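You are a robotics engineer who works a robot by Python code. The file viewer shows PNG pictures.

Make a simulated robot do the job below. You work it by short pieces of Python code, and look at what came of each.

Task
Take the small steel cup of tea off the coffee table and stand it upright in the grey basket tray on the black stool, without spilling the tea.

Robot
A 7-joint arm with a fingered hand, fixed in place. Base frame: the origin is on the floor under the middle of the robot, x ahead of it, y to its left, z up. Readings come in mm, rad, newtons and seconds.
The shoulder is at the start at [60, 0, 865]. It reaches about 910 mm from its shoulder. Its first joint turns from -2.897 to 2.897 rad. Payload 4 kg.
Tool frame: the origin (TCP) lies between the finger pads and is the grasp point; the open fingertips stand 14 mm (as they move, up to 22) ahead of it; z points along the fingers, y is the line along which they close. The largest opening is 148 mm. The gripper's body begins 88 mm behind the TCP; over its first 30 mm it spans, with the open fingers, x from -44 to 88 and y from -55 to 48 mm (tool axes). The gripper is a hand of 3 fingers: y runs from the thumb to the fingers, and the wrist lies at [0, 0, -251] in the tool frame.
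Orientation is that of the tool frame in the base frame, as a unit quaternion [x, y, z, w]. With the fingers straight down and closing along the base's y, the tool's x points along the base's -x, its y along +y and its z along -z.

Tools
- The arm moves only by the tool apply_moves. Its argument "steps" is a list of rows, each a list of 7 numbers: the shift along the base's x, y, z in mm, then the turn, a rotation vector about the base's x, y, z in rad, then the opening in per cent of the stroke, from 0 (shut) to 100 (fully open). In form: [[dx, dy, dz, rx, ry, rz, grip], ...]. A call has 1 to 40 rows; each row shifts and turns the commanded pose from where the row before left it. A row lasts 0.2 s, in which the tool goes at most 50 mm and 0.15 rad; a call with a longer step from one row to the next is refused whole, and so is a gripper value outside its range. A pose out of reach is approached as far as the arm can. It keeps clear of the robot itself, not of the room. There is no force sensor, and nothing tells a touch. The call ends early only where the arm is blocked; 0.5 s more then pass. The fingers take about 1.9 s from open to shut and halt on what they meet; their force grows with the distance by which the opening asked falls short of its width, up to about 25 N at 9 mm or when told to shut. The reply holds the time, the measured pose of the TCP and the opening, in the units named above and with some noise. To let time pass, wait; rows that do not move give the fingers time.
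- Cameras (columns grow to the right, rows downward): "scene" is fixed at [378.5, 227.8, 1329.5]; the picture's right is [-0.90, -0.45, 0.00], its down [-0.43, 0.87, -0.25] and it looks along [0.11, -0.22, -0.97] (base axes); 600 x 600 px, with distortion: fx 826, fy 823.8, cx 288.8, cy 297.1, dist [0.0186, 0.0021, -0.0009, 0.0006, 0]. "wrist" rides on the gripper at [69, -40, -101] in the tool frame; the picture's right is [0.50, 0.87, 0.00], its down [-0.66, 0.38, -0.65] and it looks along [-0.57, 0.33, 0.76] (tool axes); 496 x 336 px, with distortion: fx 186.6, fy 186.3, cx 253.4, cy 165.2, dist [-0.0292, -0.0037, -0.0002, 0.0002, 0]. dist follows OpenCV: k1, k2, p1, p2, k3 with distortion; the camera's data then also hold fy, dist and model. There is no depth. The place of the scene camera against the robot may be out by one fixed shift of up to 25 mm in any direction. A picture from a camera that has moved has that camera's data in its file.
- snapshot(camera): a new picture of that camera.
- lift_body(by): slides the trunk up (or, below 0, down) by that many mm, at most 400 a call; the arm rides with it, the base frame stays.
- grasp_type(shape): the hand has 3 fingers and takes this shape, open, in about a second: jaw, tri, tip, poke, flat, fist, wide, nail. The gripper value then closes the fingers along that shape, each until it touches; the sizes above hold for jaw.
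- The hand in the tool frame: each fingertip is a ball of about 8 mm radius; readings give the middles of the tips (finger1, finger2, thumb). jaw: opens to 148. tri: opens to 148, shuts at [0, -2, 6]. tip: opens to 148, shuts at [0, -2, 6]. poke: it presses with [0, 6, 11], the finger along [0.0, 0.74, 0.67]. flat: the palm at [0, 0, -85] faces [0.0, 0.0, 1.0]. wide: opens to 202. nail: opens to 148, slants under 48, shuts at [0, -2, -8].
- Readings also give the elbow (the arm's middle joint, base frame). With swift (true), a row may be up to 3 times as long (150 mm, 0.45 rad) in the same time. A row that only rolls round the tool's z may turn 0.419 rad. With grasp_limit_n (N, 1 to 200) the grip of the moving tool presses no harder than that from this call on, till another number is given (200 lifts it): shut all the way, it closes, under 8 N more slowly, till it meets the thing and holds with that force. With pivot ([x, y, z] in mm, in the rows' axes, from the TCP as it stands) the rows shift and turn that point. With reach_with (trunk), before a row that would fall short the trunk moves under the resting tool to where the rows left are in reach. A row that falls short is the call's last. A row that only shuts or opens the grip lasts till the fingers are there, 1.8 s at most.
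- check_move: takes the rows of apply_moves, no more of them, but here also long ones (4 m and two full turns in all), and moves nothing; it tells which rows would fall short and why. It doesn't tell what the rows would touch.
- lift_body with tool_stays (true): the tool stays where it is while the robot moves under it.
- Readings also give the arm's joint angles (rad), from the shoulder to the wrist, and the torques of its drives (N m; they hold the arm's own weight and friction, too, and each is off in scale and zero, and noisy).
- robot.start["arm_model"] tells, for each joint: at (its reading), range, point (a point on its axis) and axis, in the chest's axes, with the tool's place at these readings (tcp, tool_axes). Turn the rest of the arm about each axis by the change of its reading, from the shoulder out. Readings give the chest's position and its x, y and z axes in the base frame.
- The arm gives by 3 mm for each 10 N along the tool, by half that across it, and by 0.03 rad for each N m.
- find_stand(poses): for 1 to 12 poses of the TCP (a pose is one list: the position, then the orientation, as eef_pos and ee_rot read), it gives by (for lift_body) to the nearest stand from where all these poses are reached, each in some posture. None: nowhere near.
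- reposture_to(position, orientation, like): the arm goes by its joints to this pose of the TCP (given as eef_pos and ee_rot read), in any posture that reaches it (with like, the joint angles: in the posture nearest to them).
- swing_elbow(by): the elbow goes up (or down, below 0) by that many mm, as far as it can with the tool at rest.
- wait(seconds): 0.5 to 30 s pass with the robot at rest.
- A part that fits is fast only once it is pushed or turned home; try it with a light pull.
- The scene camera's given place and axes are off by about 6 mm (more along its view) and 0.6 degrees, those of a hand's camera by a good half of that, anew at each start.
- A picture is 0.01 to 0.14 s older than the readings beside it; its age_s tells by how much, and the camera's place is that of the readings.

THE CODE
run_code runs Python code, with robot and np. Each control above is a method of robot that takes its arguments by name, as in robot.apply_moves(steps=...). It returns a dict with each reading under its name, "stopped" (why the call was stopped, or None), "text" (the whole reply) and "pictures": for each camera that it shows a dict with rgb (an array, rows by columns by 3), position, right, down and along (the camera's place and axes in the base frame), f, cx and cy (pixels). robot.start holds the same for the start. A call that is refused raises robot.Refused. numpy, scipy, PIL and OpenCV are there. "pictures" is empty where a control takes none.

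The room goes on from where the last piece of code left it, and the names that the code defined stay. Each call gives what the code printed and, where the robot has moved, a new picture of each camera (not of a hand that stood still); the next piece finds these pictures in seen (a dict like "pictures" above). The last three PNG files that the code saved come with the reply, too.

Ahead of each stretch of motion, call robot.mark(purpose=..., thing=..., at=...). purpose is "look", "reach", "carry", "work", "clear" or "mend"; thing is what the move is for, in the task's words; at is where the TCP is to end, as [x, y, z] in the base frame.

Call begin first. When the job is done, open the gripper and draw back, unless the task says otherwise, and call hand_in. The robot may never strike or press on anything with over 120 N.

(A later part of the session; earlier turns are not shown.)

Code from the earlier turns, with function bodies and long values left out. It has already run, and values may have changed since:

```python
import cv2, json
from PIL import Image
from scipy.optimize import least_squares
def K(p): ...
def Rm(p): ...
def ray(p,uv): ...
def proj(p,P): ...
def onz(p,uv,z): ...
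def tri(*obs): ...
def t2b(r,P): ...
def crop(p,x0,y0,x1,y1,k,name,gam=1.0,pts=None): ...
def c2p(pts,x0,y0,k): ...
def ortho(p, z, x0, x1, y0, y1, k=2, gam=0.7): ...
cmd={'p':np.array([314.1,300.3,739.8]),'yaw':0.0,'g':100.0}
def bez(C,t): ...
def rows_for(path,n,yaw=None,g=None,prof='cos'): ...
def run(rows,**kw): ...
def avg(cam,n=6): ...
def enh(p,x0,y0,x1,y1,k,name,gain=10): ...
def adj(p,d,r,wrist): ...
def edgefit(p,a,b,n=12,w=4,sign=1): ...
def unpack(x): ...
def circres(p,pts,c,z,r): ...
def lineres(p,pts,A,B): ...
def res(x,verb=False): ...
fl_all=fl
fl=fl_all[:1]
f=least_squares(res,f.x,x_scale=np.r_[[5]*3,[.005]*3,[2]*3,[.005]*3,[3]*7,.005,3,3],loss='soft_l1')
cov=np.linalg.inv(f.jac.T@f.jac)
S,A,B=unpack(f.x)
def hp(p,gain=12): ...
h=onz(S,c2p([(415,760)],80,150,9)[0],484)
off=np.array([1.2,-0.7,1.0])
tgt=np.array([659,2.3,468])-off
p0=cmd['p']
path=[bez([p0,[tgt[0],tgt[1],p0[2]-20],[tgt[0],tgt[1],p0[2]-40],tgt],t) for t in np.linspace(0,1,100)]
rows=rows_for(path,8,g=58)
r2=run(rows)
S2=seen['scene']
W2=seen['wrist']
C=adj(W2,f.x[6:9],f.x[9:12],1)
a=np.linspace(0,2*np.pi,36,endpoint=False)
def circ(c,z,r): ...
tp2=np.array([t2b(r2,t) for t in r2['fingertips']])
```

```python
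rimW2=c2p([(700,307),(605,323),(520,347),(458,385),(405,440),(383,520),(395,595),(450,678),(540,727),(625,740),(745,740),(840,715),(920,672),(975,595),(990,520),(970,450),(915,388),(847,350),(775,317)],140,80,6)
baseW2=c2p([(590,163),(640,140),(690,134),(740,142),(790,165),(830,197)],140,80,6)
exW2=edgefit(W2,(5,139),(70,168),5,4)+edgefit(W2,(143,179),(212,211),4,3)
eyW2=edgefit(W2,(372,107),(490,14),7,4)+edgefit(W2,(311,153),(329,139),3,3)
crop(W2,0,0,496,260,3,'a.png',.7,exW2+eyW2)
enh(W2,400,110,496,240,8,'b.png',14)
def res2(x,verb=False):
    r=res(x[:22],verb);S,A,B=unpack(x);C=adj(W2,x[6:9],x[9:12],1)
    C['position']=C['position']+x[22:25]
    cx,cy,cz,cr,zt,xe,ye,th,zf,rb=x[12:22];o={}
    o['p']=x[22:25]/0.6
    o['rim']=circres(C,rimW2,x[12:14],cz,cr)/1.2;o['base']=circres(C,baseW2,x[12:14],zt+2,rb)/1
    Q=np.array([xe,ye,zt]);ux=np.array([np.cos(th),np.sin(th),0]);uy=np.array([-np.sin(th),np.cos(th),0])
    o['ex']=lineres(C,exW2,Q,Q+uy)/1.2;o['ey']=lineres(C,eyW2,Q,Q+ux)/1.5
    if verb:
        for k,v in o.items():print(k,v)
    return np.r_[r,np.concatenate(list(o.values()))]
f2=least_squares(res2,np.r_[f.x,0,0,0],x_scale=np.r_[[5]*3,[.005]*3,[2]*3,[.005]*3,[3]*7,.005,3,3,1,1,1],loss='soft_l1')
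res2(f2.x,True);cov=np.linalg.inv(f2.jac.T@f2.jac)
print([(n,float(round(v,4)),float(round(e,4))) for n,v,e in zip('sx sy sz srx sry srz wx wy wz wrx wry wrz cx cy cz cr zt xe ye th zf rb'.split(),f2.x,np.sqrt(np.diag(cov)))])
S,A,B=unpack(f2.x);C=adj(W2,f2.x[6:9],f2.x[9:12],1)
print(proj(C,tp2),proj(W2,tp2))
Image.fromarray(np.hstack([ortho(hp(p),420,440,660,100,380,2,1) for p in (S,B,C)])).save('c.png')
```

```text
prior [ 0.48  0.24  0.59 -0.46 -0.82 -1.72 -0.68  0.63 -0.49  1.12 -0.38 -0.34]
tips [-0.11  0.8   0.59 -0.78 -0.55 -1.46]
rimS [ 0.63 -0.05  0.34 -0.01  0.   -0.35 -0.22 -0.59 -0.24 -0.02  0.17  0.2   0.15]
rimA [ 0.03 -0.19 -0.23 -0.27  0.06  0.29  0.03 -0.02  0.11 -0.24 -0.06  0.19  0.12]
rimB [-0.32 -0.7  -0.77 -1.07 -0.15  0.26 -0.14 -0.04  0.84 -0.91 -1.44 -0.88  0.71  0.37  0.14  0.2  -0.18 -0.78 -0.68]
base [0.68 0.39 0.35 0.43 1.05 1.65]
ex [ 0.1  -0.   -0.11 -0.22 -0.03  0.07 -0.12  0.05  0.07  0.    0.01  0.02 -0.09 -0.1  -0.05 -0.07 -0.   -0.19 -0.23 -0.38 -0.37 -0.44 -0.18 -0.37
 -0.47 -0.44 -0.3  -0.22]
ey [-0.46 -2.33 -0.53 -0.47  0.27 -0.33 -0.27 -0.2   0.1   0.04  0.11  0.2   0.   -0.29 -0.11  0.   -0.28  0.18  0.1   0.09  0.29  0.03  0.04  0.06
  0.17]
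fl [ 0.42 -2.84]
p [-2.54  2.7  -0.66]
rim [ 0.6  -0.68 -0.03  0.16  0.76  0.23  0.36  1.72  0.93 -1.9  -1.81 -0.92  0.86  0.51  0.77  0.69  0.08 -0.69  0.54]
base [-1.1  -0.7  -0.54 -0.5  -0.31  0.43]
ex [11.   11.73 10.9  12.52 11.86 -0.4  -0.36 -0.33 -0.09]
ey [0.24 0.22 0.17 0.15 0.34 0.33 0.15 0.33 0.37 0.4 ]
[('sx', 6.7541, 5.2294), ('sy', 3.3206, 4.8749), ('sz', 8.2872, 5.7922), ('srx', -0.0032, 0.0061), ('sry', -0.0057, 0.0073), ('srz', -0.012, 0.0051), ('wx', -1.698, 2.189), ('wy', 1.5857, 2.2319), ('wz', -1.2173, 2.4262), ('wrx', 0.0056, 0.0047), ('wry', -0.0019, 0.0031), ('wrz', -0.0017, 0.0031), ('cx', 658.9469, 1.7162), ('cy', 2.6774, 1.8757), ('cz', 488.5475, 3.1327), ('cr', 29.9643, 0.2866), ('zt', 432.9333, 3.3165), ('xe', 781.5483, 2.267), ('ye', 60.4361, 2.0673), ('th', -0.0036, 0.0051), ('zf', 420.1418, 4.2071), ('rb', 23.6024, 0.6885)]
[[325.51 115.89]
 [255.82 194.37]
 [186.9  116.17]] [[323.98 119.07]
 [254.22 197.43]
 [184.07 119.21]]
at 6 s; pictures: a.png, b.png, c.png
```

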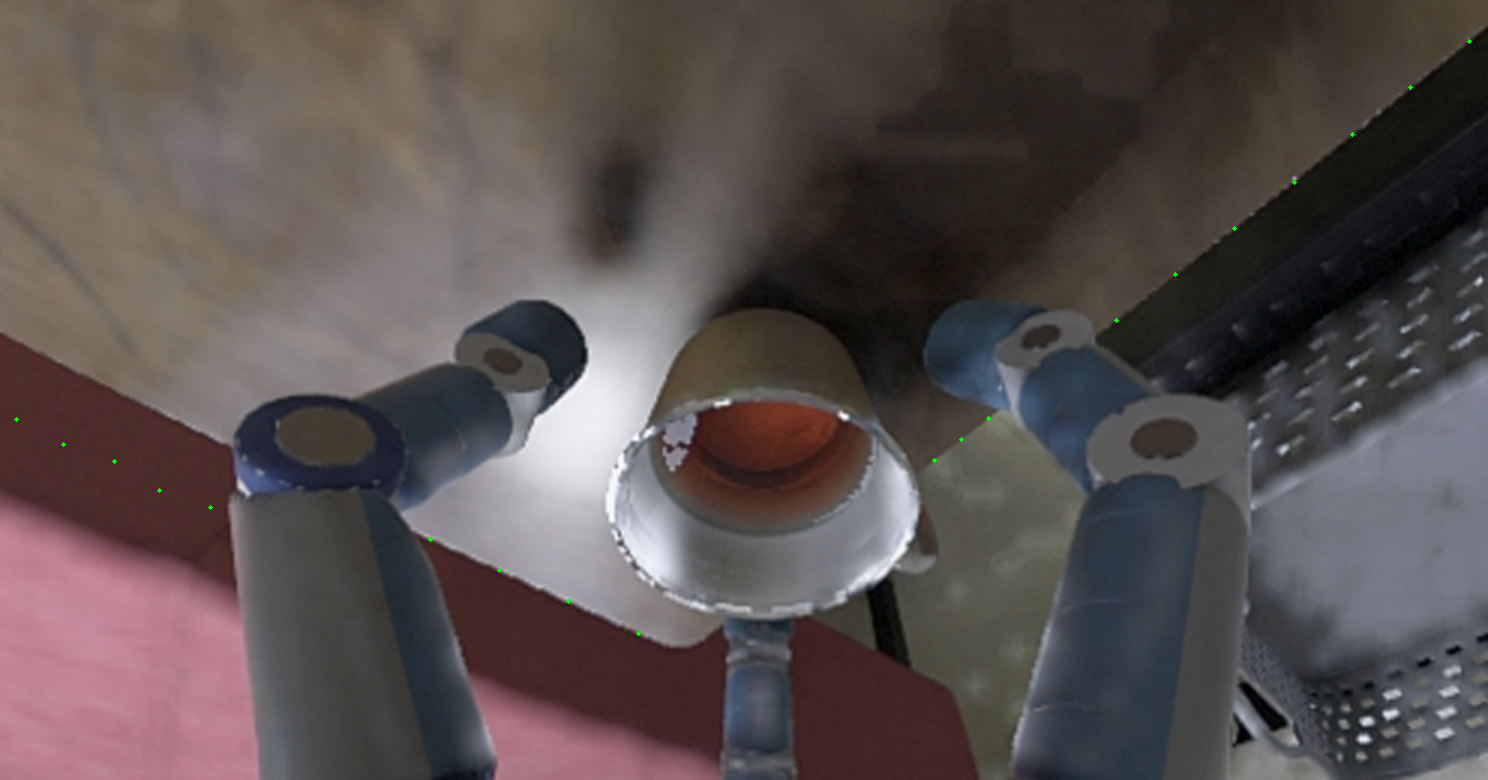

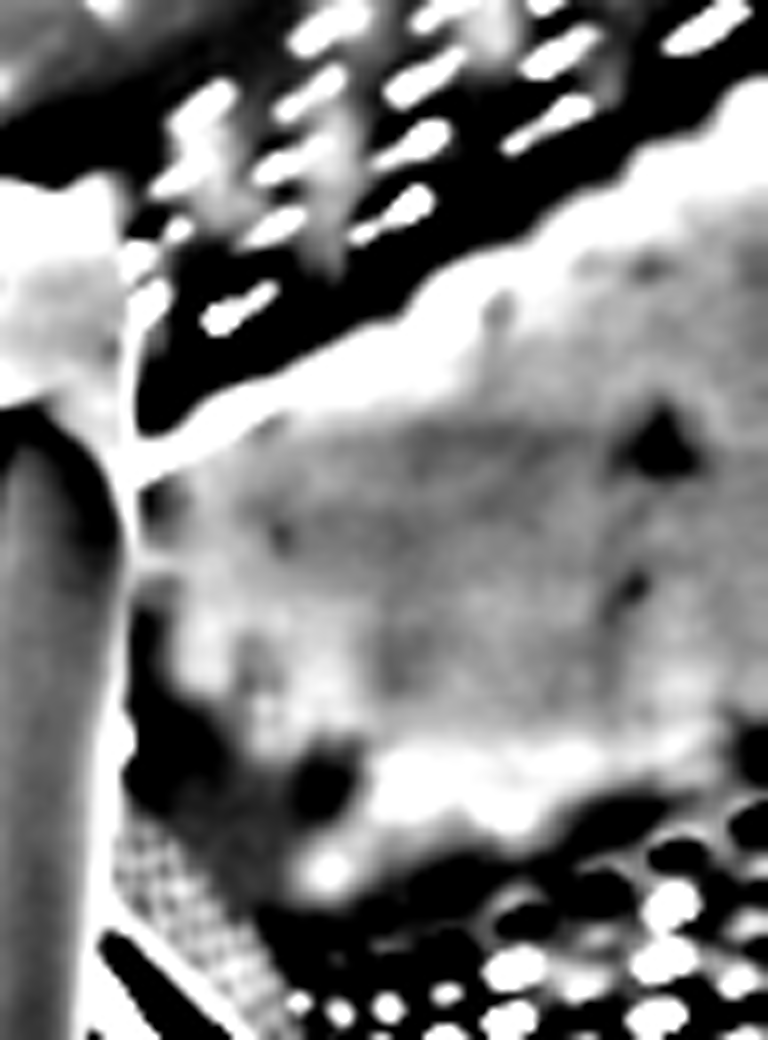

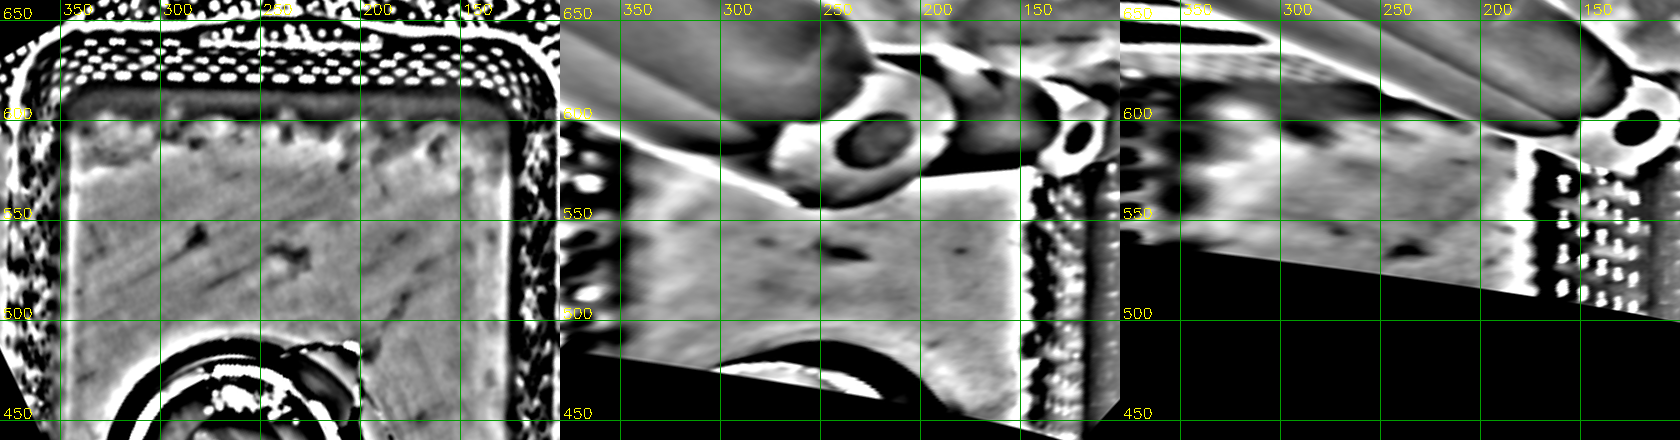

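```python
exW2=edgefit(W2,(5,114),(70,146),5,4)+edgefit(W2,(143,179),(212,211),4,3)
m2=c2p([(660,448),(632,590)],400,110,8)
def res3(x,verb=False):
    r=res2(x[:25],verb);S,A,B=unpack(x);C=adj(W2,x[6:9],x[9:12],1);C['position']=C['position']+x[22:25]
    o=[]
    for i in range(2):
        P=np.r_[x[25+2*i:27+2*i],x[20]]
        o+=[(proj(S,P)[0]-fl_all[i][1])/1.5,(proj(B,P)[0]-fl_all[i][0])/1,(proj(C,P)[0]-m2[i])/1]
    if verb:print(o)
    return np.r_[r,np.concatenate(o)]
f3=least_squares(res3,np.r_[f2.x,533,236,540,280],x_scale=np.r_[[5]*3,[.005]*3,[2]*3,[.005]*3,[3]*7,.005,3,3,1,1,1,3,3,3,3],loss='soft_l1')
res3(f3.x,True);cov=np.linalg.inv(f3.jac.T@f3.jac)
print([(n,float(round(v,4)),float(round(e,4))) for n,v,e in zip('sx sy sz srx sry srz wx wy wz wrx wry wrz cx cy cz cr zt xe ye th zf rb'.split(),f3.x,np.sqrt(np.diag(cov)))])
print('table-floor',f3.x[16]-f3.x[20],np.sqrt(cov[16,16]+cov[20,20]-2*cov[16,20]))
rows=[[0.3,-0.3,0,0,0,0,50],[0.3,-0.3,0,0,0,0,43],[0,0,0,0,0,0,37],[0,0,0,0,0,0,31],[0,0,0,0,0,0,0]]
robot.mark(purpose='reach',thing='small steel cup of tea',at=[660,2,468])
r3=run(rows,grasp_limit_n=14)
```

```text
prior [ 0.36  0.18  0.46 -0.35 -1.2  -1.63 -0.74  0.59 -0.41  0.76 -0.28 -0.01]
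tips [-0.15  0.68  0.56 -0.65 -0.63 -1.31]
rimS [ 0.54 -0.09  0.34  0.04  0.09 -0.25 -0.09 -0.44 -0.1   0.05  0.17  0.12  0.05]
rimA [ 0.01 -0.18 -0.2  -0.24  0.09  0.32  0.05 -0.01  0.11 -0.26 -0.09  0.16  0.08]
rimB [-0.34 -0.74 -0.82 -1.13 -0.22  0.18 -0.24 -0.15  0.71 -1.06 -1.59 -1.03  0.58  0.28  0.09  0.18 -0.19 -0.79 -0.7 ]
base [0.73 0.42 0.38 0.47 1.11 1.73]
ex [ 0.14  0.04 -0.07 -0.18 -0.    0.1  -0.1   0.07  0.08  0.02  0.02  0.02  0.1   0.09  0.12  0.09  0.15 -0.05  0.09 -0.07 -0.07 -0.14  0.1  -0.1
 -0.28 -0.28 -0.18 -0.14]
ey [-0.38 -2.24 -0.45 -0.38  0.35 -0.24 -0.18 -0.11  0.32  0.25  0.31  0.39  0.18 -0.3  -0.12  0.   -0.28  0.19  0.12  0.11  0.31  0.05  0.07  0.09
  0.2 ]
fl [ 0.14 -2.79]
p [-2.77  2.05  0.12]
rim [ 0.55 -0.71 -0.03  0.21  0.86  0.4   0.58  1.95  1.11 -1.77 -1.77 -0.91  0.85  0.51  0.77  0.68  0.05 -0.72  0.49]
base [-1.01 -0.71 -0.61 -0.57 -0.36  0.44]
ex [-0.03  0.01 -0.05  0.06  0.18  0.12  0.11  0.09  0.27]
ey [0.11 0.09 0.05 0.03 0.22 0.22 0.05 0.2  0.24 0.27]
[array([-1.01,  0.89]), array([-0.05, -1.08]), array([-0.39, -0.61]), array([ 1.43, -0.71]), array([-0.85,  1.81]), array([3.25, 1.31])]
[('sx', 4.9792, 5.3601), ('sy', 2.4582, 4.6296), ('sz', 6.4184, 5.487), ('srx', -0.0024, 0.0058), ('sry', -0.0084, 0.0074), ('srz', -0.0114, 0.0047), ('wx', -1.8472, 2.1375), ('wy', 1.4872, 2.1928), ('wz', -1.0243, 2.3199), ('wrx', 0.0038, 0.0041), ('wry', -0.0014, 0.0029), ('wrz', -0.0001, 0.0027), ('cx', 658.9175, 1.6951), ('cy', 2.1878, 1.8454), ('cz', 488.478, 3.0243), ('cr', 29.9685, 0.2792), ('zt', 432.0708, 3.1946), ('xe', 781.5629, 2.2637), ('ye', 60.1738, 2.0239), ('th', -0.0032, 0.0049), ('zf', 418.6212, 3.5967), ('rb', 23.4497, 0.6774)]
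table-floor 13.449543252159401 2.0486641833935733
time: 8.3
eef_pos: [660.0, 0.6, 465.8]
ee_rot: [-0.084, 0.996, -0.001, 0.0]
gripper_width: 50.7
shape: jaw
fingertips: [[26.8, 16.3, 5.4], [-26.9, 15.8, 5.2], [0.2, -31.8, 3.9]]
joint angles: [0.012, 1.339, 0.033, 0.969, -0.045, 0.834, -1.714]
joint torques: [0.34, -21.46, 0.44, -6.5, 0.01, -0.03, -0.18]
elbow: [397.3, -4.3, 910.3]
joints allow a turn about the tool's z of: [5.236, -1.571]
trunk travel left (down, up): [-300.0, 290.0]
chest position: [0.5, -0.1, 864.2]
chest axes: [[1.0, 0.0, -0.0002], [0.0, 1.0, -0.0001], [0.0002, 0.0001, 1.0]]
cmd {'p': array([658.4,   2.4, 467. ]), 'yaw': np.float64(0.17453292519943295), 'g': np.float64(0.0)}
at 8 s; pictures: scene, wrist
```

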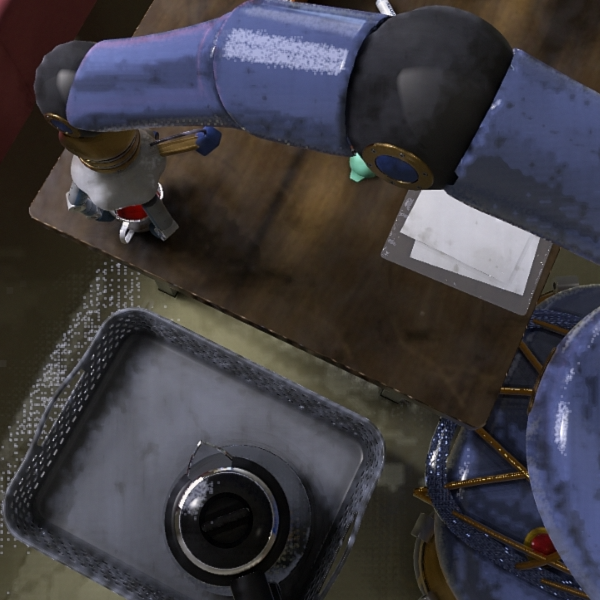

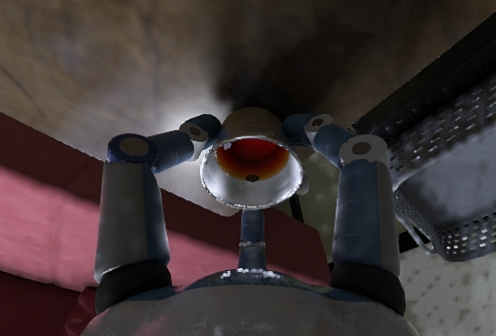

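```python
S3=seen['scene'];W3=seen['wrist'];x=f3.x
S,A,B=unpack(x)
crop(W3,140,80,370,230,6,'a.png',.6)
crop(S3,40,110,230,270,6,'b.png',.6)
# kettle: spout tip, lid centre
print('spout',tri((S,c2p([(603,455)],0,290,3)[0]),(A,c2p([(745,835)],30,0,6)[0])))
print('lid',tri((S,(226,519.6)),(A,(188.5,135))))
for z in (560,580,600): print(z,onz(S,c2p([(603,455)],0,290,3)[0],z))
kb=c2p([(700,467),(780,472),(850,510),(910,585),(932,680),(920,770)],0,290,3)
P=np.array([onz(S,q,445) for q in kb])[:,:2];g=least_squares(lambda a:np.linalg.norm(P-a[:2],axis=1)-a[2],[420,250,70]);print('kettle base',g.x)
Image.fromarray(np.hstack([ortho(S,z,380,680,80,400,2.2,.6) for z in (420,470)])).save('c.png')
```

```text
spout (array([463.17, 205.12, 596.97]), [np.float64(1.6930956024505415), np.float64(1.693095602450444)])
lid (array([412.69, 252.42, 619.31]), [np.float64(2.543427818616765), np.float64(2.5434278186167734)])
560 [468.18 205.76 560.  ]
580 [465.7 206.3 580. ]
600 [463.22 206.84 600.  ]
kettle base [412.02 255.2   74.46]
at 8 s; pictures: a.png, b.png, c.png
```

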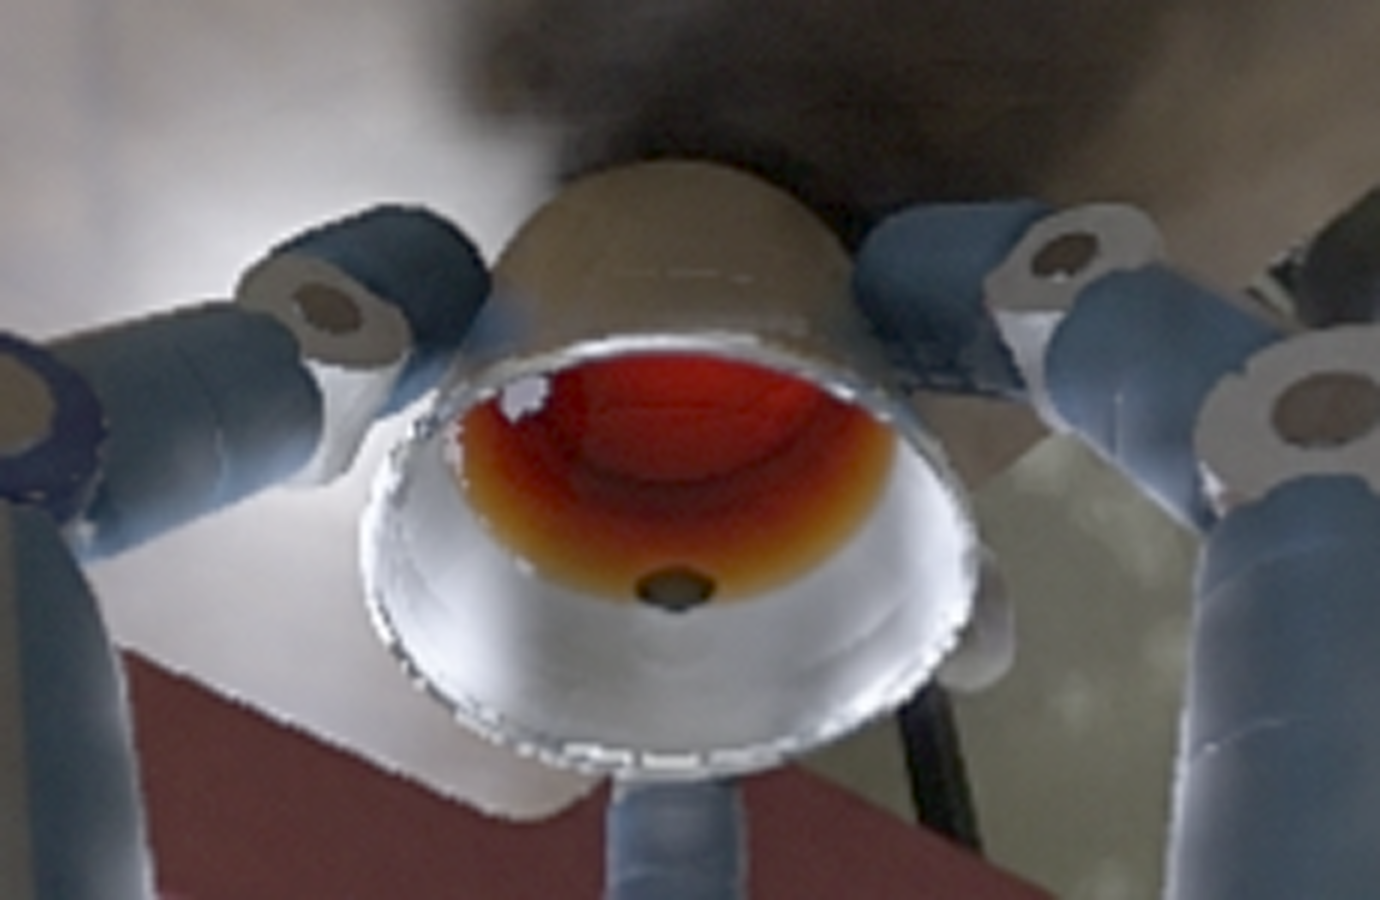

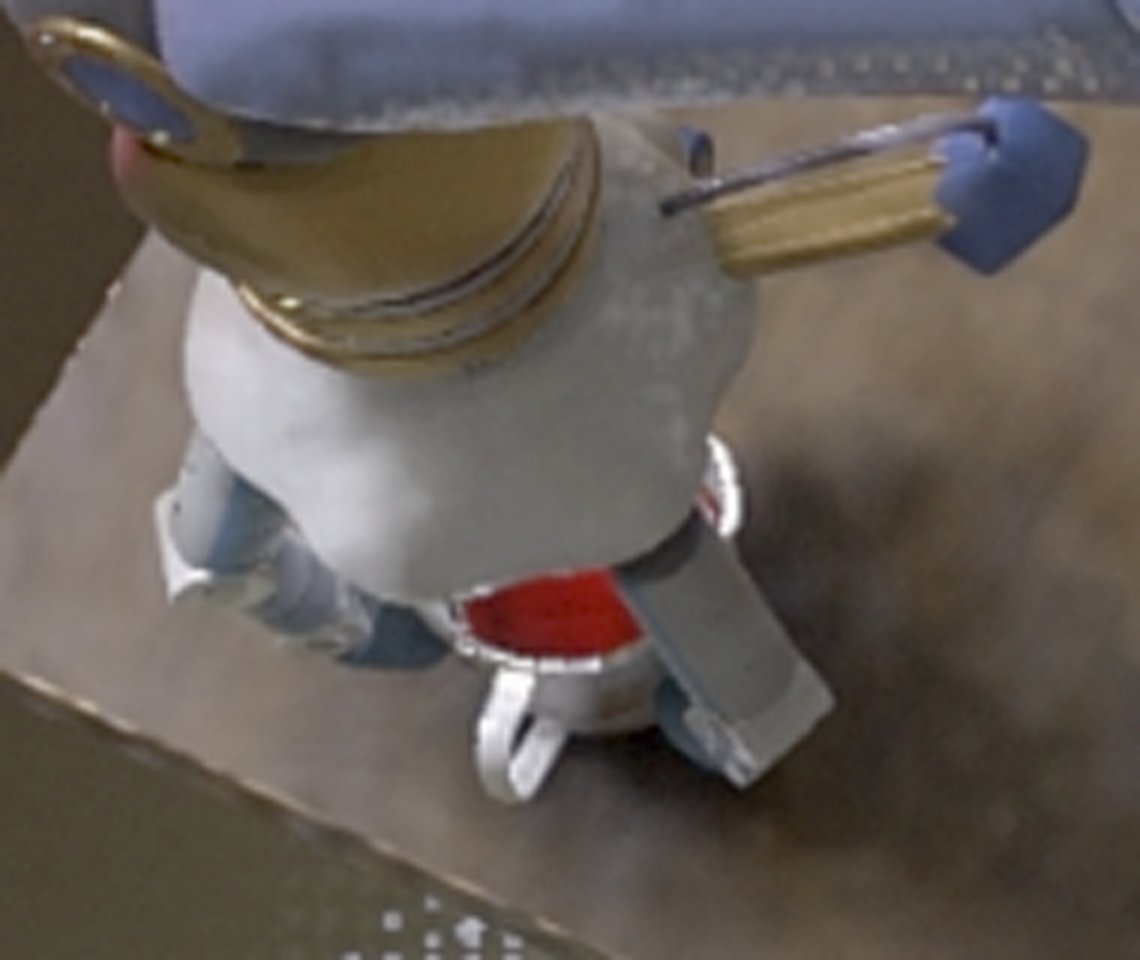

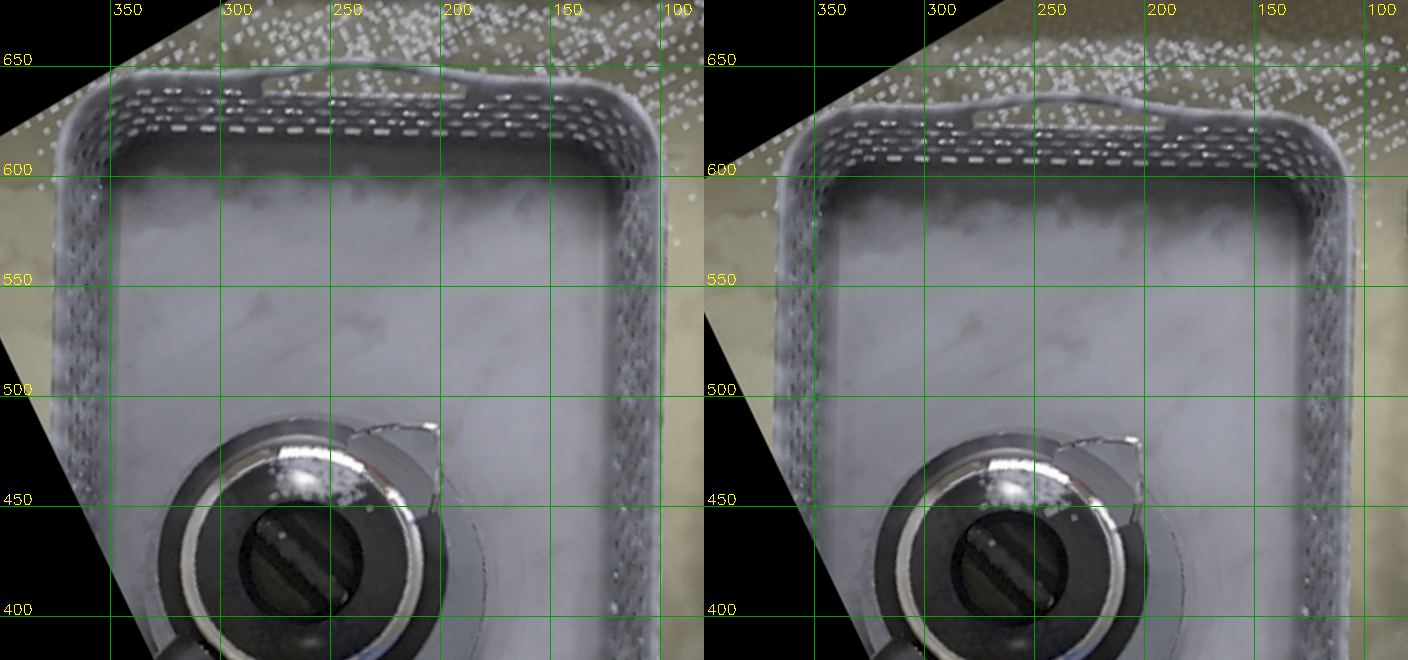

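```python
def fitrim(p,pts,r=29.97,x0=None):
    def rs(v):
        n=np.array([v[3],v[4],1.]);n/=np.linalg.norm(n);c=v[:3];out=[]
        for q in pts:
            o,d=ray(p,q);P=o+d*((c-o)@n)/(d@n);out.append(np.linalg.norm(P-c)-r)
        return np.array(out)
    g=least_squares(rs,x0);return g.x[:3],np.degrees(g.x[3:]),g.fun.std()
rimW3=c2p([(680,343),(590,350),(530,365),(470,397),(420,430),(383,485),(370,550),(383,625),(425,688),(480,725),(590,754),(680,762),(770,752),(870,713),(940,650),(970,570),(955,495),(900,425),(840,385),(770,355)],140,80,6)
print(fitrim(adj(W2,x[6:9],x[9:12],1),rimW2,x0=[659,2,488,0,0]))
print(fitrim(adj(W3,x[6:9],x[9:12],1),rimW3,x0=[659,2,488,0,0]))
p0=cmd['p'].copy();pe=np.array([547,191,469.])
Cp=[p0,p0+[0,0,75],p0+[-5,8,115],[pe[0]+5,pe[1]-8,590],pe+[0,0,85],pe]
path=np.array([bez(Cp,t) for t in np.linspace(0,1,300)])
rows=rows_for(path,26,yaw=np.radians(55))
P=p0+np.cumsum(np.array(rows)[:,:3],0)
for q,y in zip(P,np.degrees(cmd['yaw']+np.cumsum(np.array(rows)[:,5]))): print(q,'cup bottom',round(q[2]-35),'yaw',round(y))
print('max acc mm/s2',np.abs(np.diff(np.r_[[[0,0,0]],np.array(rows)[:,:3],[[0,0,0]]],axis=0)).max(0)/0.04)
print(robot.check_move(steps=rows)['text'])
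```

```text
(array([659.52,   0.04, 490.06]), array([0.99, 1.86]), np.float64(0.41012217988066213))
(array([662.95,   1.23, 490.15]), array([1.45, 1.95]), np.float64(0.3821366065966024))
[658.4    2.4  468.25] cup bottom 433 yaw 10
[658.39   2.42 471.98] cup bottom 437 yaw 11
[658.33   2.52 478.14] cup bottom 443 yaw 11
[658.11   2.89 486.63] cup bottom 452 yaw 13
[657.47   3.94 497.27] cup bottom 462 yaw 14
[655.96   6.48 509.68] cup bottom 475 yaw 16
[652.91  11.63 523.01] cup bottom 488 yaw 18
[647.79  20.28 535.8 ] cup bottom 501 yaw 20
[640.7   32.29 546.67] cup bottom 512 yaw 22
[632.12  46.81 555.11] cup bottom 520 yaw 25
[622.57  63.01 561.17] cup bottom 526 yaw 27
[612.41  80.23 565.04] cup bottom 530 yaw 30
[601.96  97.96 566.81] cup bottom 532 yaw 32
[591.46 115.76 566.46] cup bottom 531 yaw 35
[581.2  133.15 563.85] cup bottom 529 yaw 38
[571.52 149.56 558.65] cup bottom 524 yaw 40
[562.89 164.18 550.45] cup bottom 515 yaw 43
[556.   175.85 539.12] cup bottom 504 yaw 45
[551.38 183.64 525.63] cup bottom 491 yaw 47
[548.86 187.88 511.87] cup bottom 477 yaw 49
[547.69 189.84 499.31] cup bottom 464 yaw 51
[547.22 190.64 488.64] cup bottom 454 yaw 52
[547.05 190.91 480.14] cup bottom 445 yaw 54
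[547.01 190.99 473.98] cup bottom 439 yaw 54
[547.   191.   470.25] cup bottom 435 yaw 55
[547. 191. 469.] cup bottom 434 yaw 55
max acc mm/s2 [57.14 97.01 78.22]
every row is in reach
fingertips at the last pose, as now bent (base frame): [[520.0, 178.0, 465.0], [551.0, 222.0, 465.0], [574.0, 172.0, 465.0]]
at 8 s; pictures: scene, wrist
```

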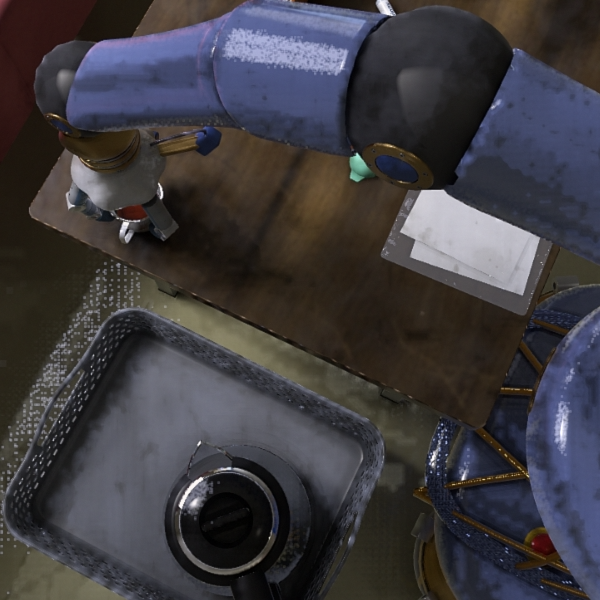

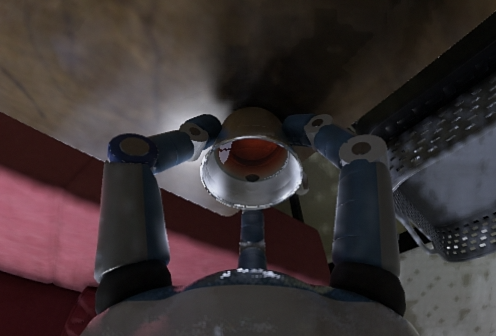

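```python
robot.mark(purpose='carry',thing='small steel cup of tea',at=[548,190,453])
r4=run(rows)
```

```text
time: 13.9
eef_pos: [549.3, 190.0, 469.1]
ee_rot: [-0.46, 0.888, 0.0, 0.001]
gripper_width: 50.3
shape: jaw
fingertips: [[26.8, 16.3, 5.4], [-27.9, 15.0, 4.9], [0.2, -31.8, 3.9]]
joint angles: [-0.265, 1.138, 0.157, 1.45, -0.267, 0.571, -1.97]
joint torques: [0.53, -19.88, 1.44, -5.21, -0.02, -0.03, -0.2]
elbow: [367.3, 88.3, 974.3]
joints allow a turn about the tool's z of: [5.934, -1.571]
trunk travel left (down, up): [-300.0, 290.0]
chest position: [1.0, -0.6, 864.4]
chest axes: [[1.0, 0.0, -0.0002], [0.0, 1.0, -0.0001], [0.0002, 0.0001, 1.0]]
cmd {'p': array([547., 191., 469.]), 'yaw': np.float64(0.9599310885968814), 'g': np.float64(0.0)}
at 14 s; pictures: scene, wrist
```

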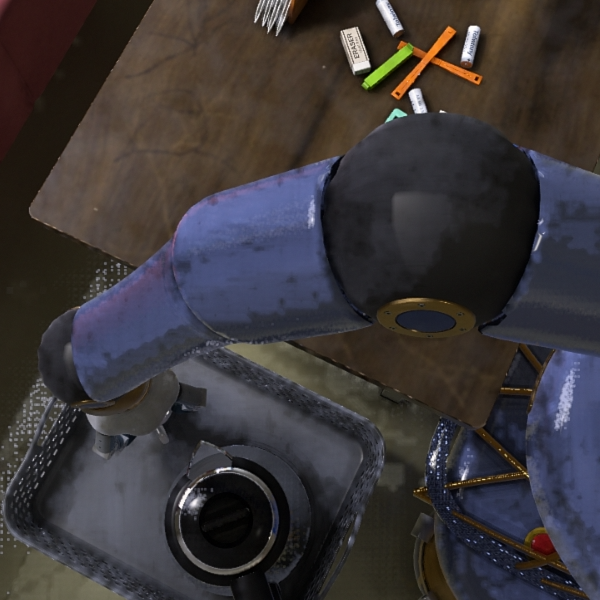

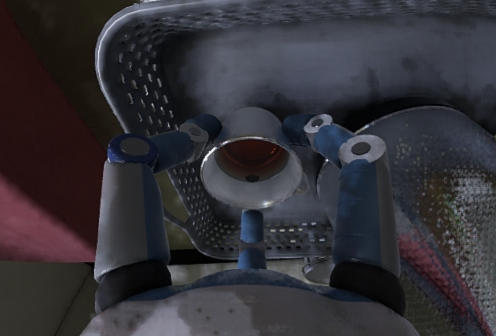

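```python
S4=seen['scene'];W4=seen['wrist'];D=adj(W4,x[6:9],x[9:12],1)
crop(W4,90,0,496,290,3,'a.png',.55)
crop(W4,140,80,370,230,6,'b.png',.55)
Image.fromarray(np.vstack([np.hstack([ortho(hp(p,10),419,400,660,100,380,2.4,1) for p in (S,D)]),np.hstack([ortho(p,419,400,660,100,380,2.4,.5) for p in (S,D)])])).save('c.png')
```

```text
at 14 s; pictures: a.png, b.png, c.png
```

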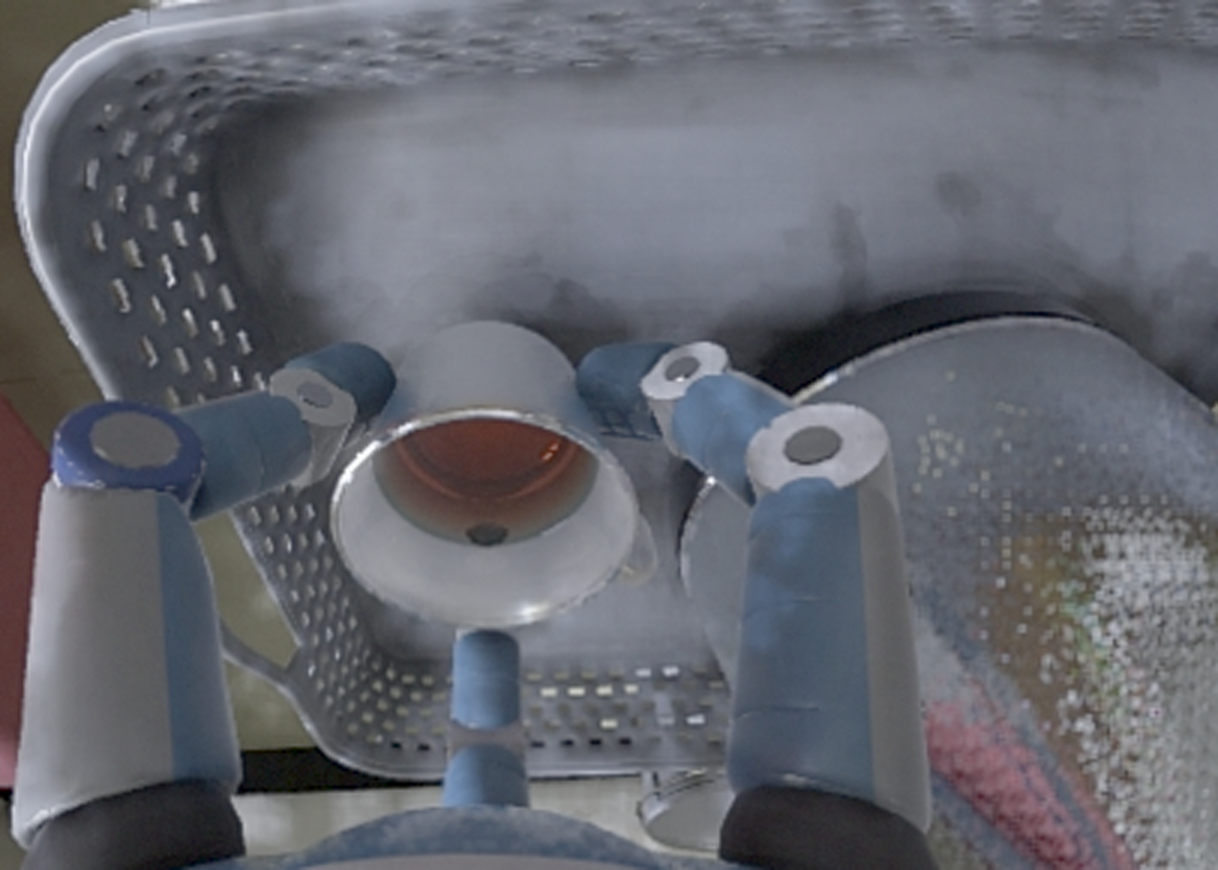

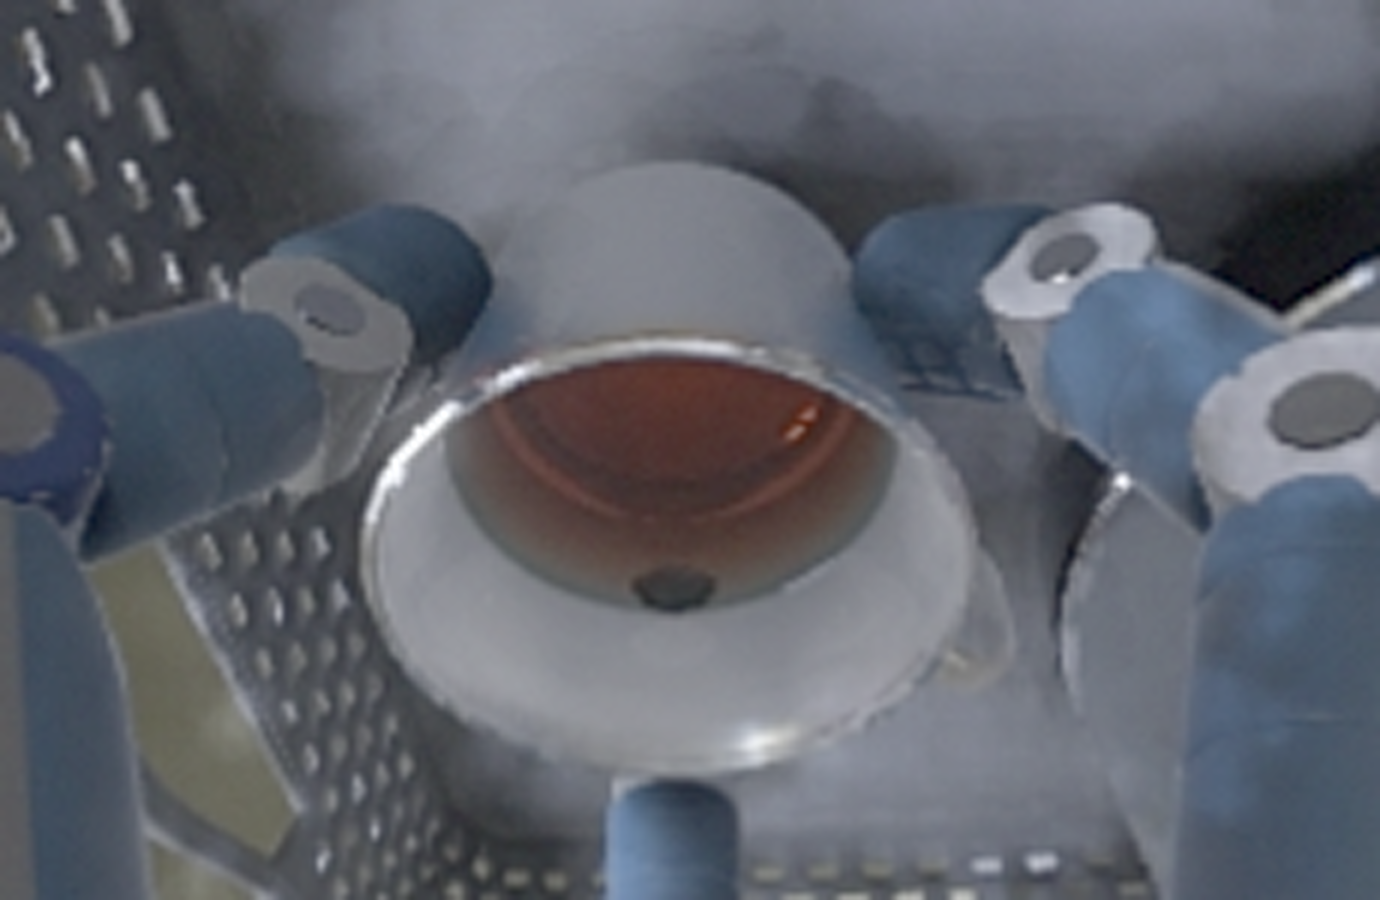

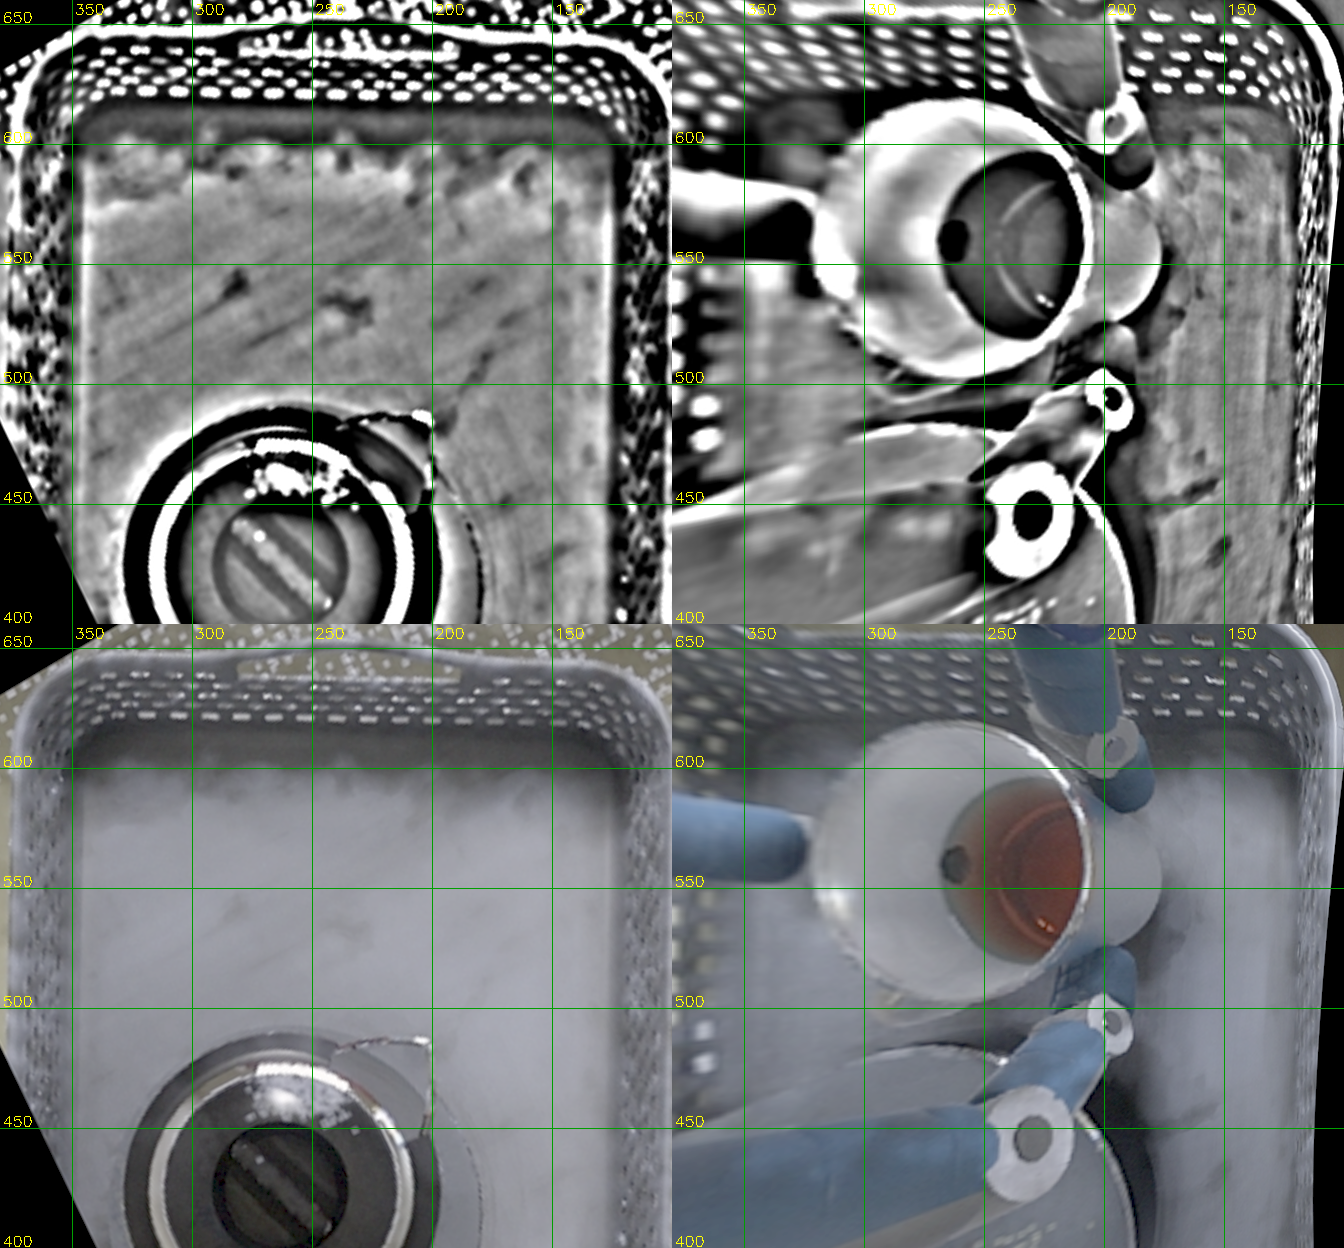

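```python
p0=cmd['p'].copy()
rows=rows_for([p0,p0+[0,0,-17.5]],7)
r5=run(rows)
W5=seen['wrist'] 
W5=robot.snapshot(camera='wrist')['pictures']['wrist']
crop(W5,140,80,370,230,6,'b.png',.55)
```

```text
time: 15.6
eef_pos: [548.5, 190.6, 452.1]
ee_rot: [-0.46, 0.888, 0.0, 0.001]
gripper_width: 50.3
shape: jaw
fingertips: [[25.6, 15.3, 5.2], [-27.9, 15.0, 4.9], [0.2, -31.8, 3.9]]
joint angles: [-0.271, 1.182, 0.154, 1.422, -0.272, 0.555, -1.965]
joint torques: [0.05, -20.19, 1.32, -4.31, 0.02, -0.08, -0.11]
elbow: [370.6, 90.9, 958.0]
joints allow a turn about the tool's z of: [5.934, -1.396]
trunk travel left (down, up): [-300.0, 290.0]
chest position: [1.0, -0.6, 864.4]
chest axes: [[1.0, 0.0, -0.0002], [0.0, 1.0, -0.0002], [0.0002, 0.0002, 1.0]]
cmd {'p': array([547. , 191. , 451.5]), 'yaw': np.float64(0.9599310885968814), 'g': np.float64(0.0)}
at 16 s; pictures: scene, wrist, b.png
```

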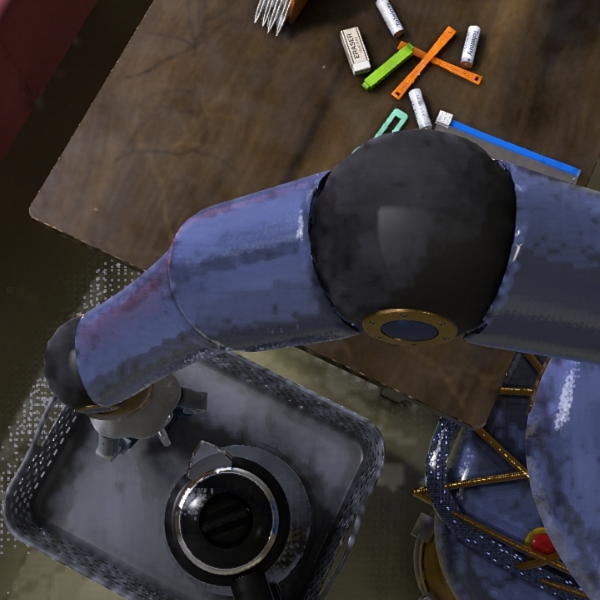

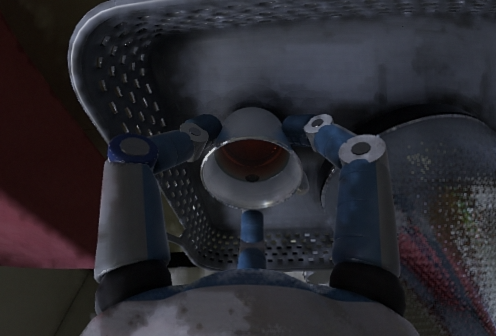

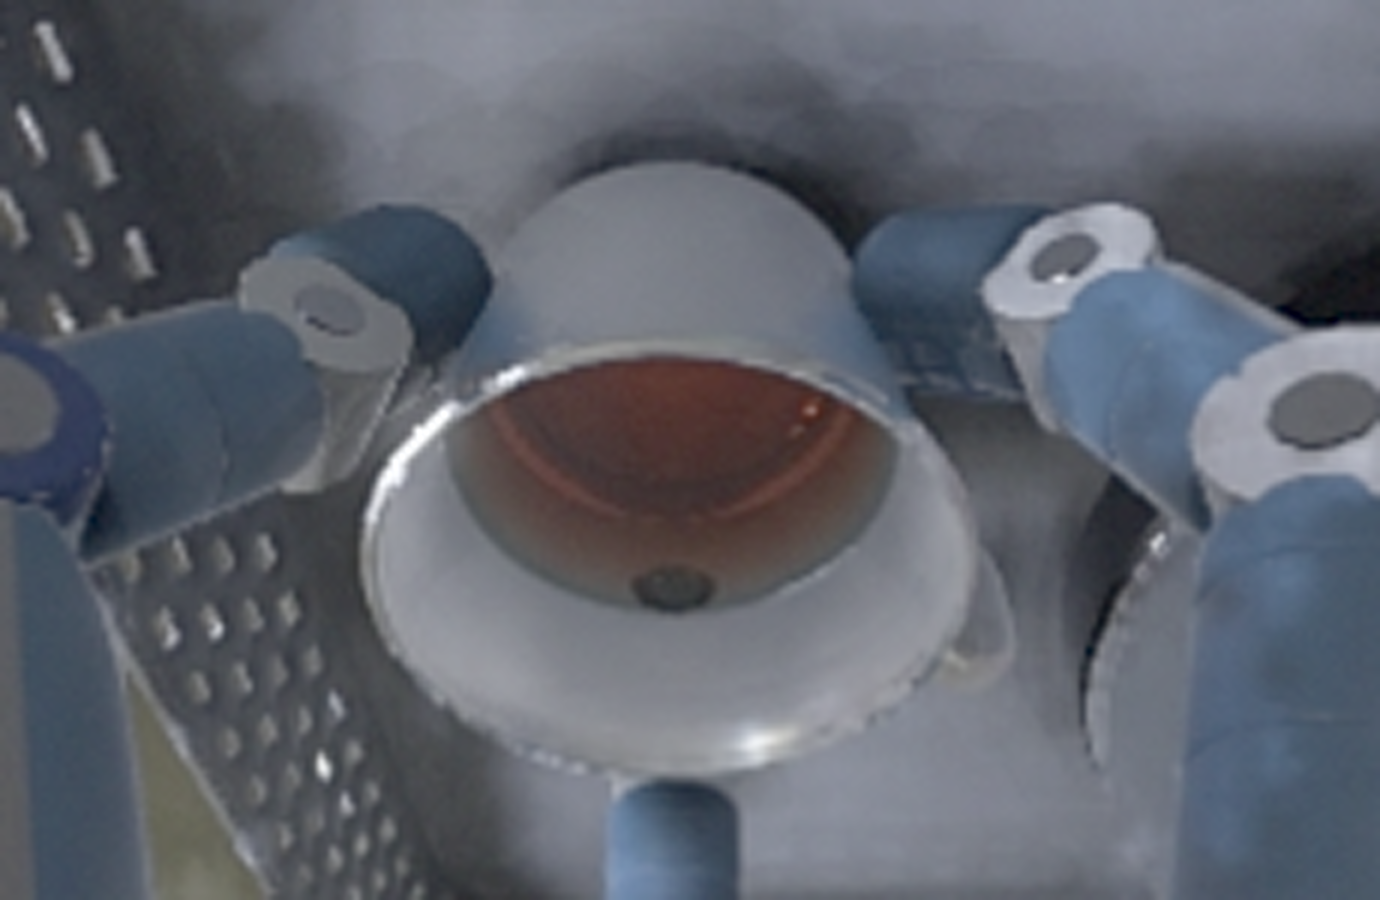

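```python
r6=run([[0,0,-1,0,0,0,0],[0,0,-1.2,0,0,0,0],[0,0,-0.8,0,0,0,0]])
W6=robot.snapshot(camera='wrist')['pictures']['wrist']
crop(W6,140,80,370,230,6,'b.png',.55)
def shift(p,q,box):
    x0,y0,x1,y1=box
    a=p['rgb'][y0:y1,x0:x1].astype('f4').mean(2);b=q['rgb'][y0:y1,x0:x1].astype('f4').mean(2)
    w=np.eye(2,3,dtype='f4');cc,w=cv2.findTransformECC(a,b,w,cv2.MOTION_TRANSLATION,(3,100,1e-6),None,1);return round(cc,3),w[:,2]
for nm,box in (('wall',(100,45,160,120)),('cup',(205,135,300,205)),('farwall',(270,232,325,262))):print(nm,shift(W5,W6,box))
E=adj(W5,x[6:9],x[9:12],1);P=onz(E,(130,80),445);print('per 3 mm',proj(E,P+[0,0,3])-proj(E,P))
```

```text
time: 16.3
eef_pos: [548.3, 190.7, 449.5]
ee_rot: [-0.46, 0.888, 0.0, 0.001]
gripper_width: 50.3
shape: jaw
fingertips: [[25.6, 15.3, 5.2], [-27.9, 15.0, 4.9], [0.2, -31.8, 3.9]]
joint angles: [-0.271, 1.189, 0.152, 1.417, -0.272, 0.553, -1.965]
joint torques: [0.95, -19.64, 1.85, -3.96, 0.0, -0.08, -0.22]
elbow: [371.1, 89.8, 956.9]
joints allow a turn about the tool's z of: [5.934, -1.396]
trunk travel left (down, up): [-300.0, 290.0]
chest position: [0.9, -0.6, 864.5]
chest axes: [[1.0, 0.0, -0.0001], [0.0, 1.0, -0.0001], [0.0001, 0.0001, 1.0]]
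cmd {'p': array([547. , 191. , 448.5]), 'yaw': np.float64(0.9599310885968814), 'g': np.float64(0.0)}
wall (0.848, array([-2.01,  1.31], dtype=float32))
cup (0.988, array([-0.17,  0.08], dtype=float32))
Traceback (most recent call last):
  File "code18", line 9, in <module>
    for nm,box in (('wall',(100,45,160,120)),('cup',(205,135,300,205)),('farwall',(270,232,325,262))):print(nm,shift(W5,W6,box))
                                                                                                               ~~~~~^^^^^^^^^^^
  File "code18", line 8, in shift
    w=np.eye(2,3,dtype='f4');cc,w=cv2.findTransformECC(a,b,w,cv2.MOTION_TRANSLATION,(3,100,1e-6),None,1);return round(cc,3),w[:,2]
                                  ~~~~~~~~~~~~~~~~~~~~^^^^^^^^^^^^^^^^^^^^^^^^^^^^^^^^^^^^^^^^^^^^^^^^^^
cv2.error: OpenCV(4.12.0) /io/opencv/modules/video/src/ecc.cpp:589: error: (-7:Iterations do not converge) The algorithm stopped before its convergence. The correlation is going to be minimized. Images may be uncorrelated or non-overlapped in function 'findTransformECC'
at 16 s; pictures: scene, wrist, b.png
```

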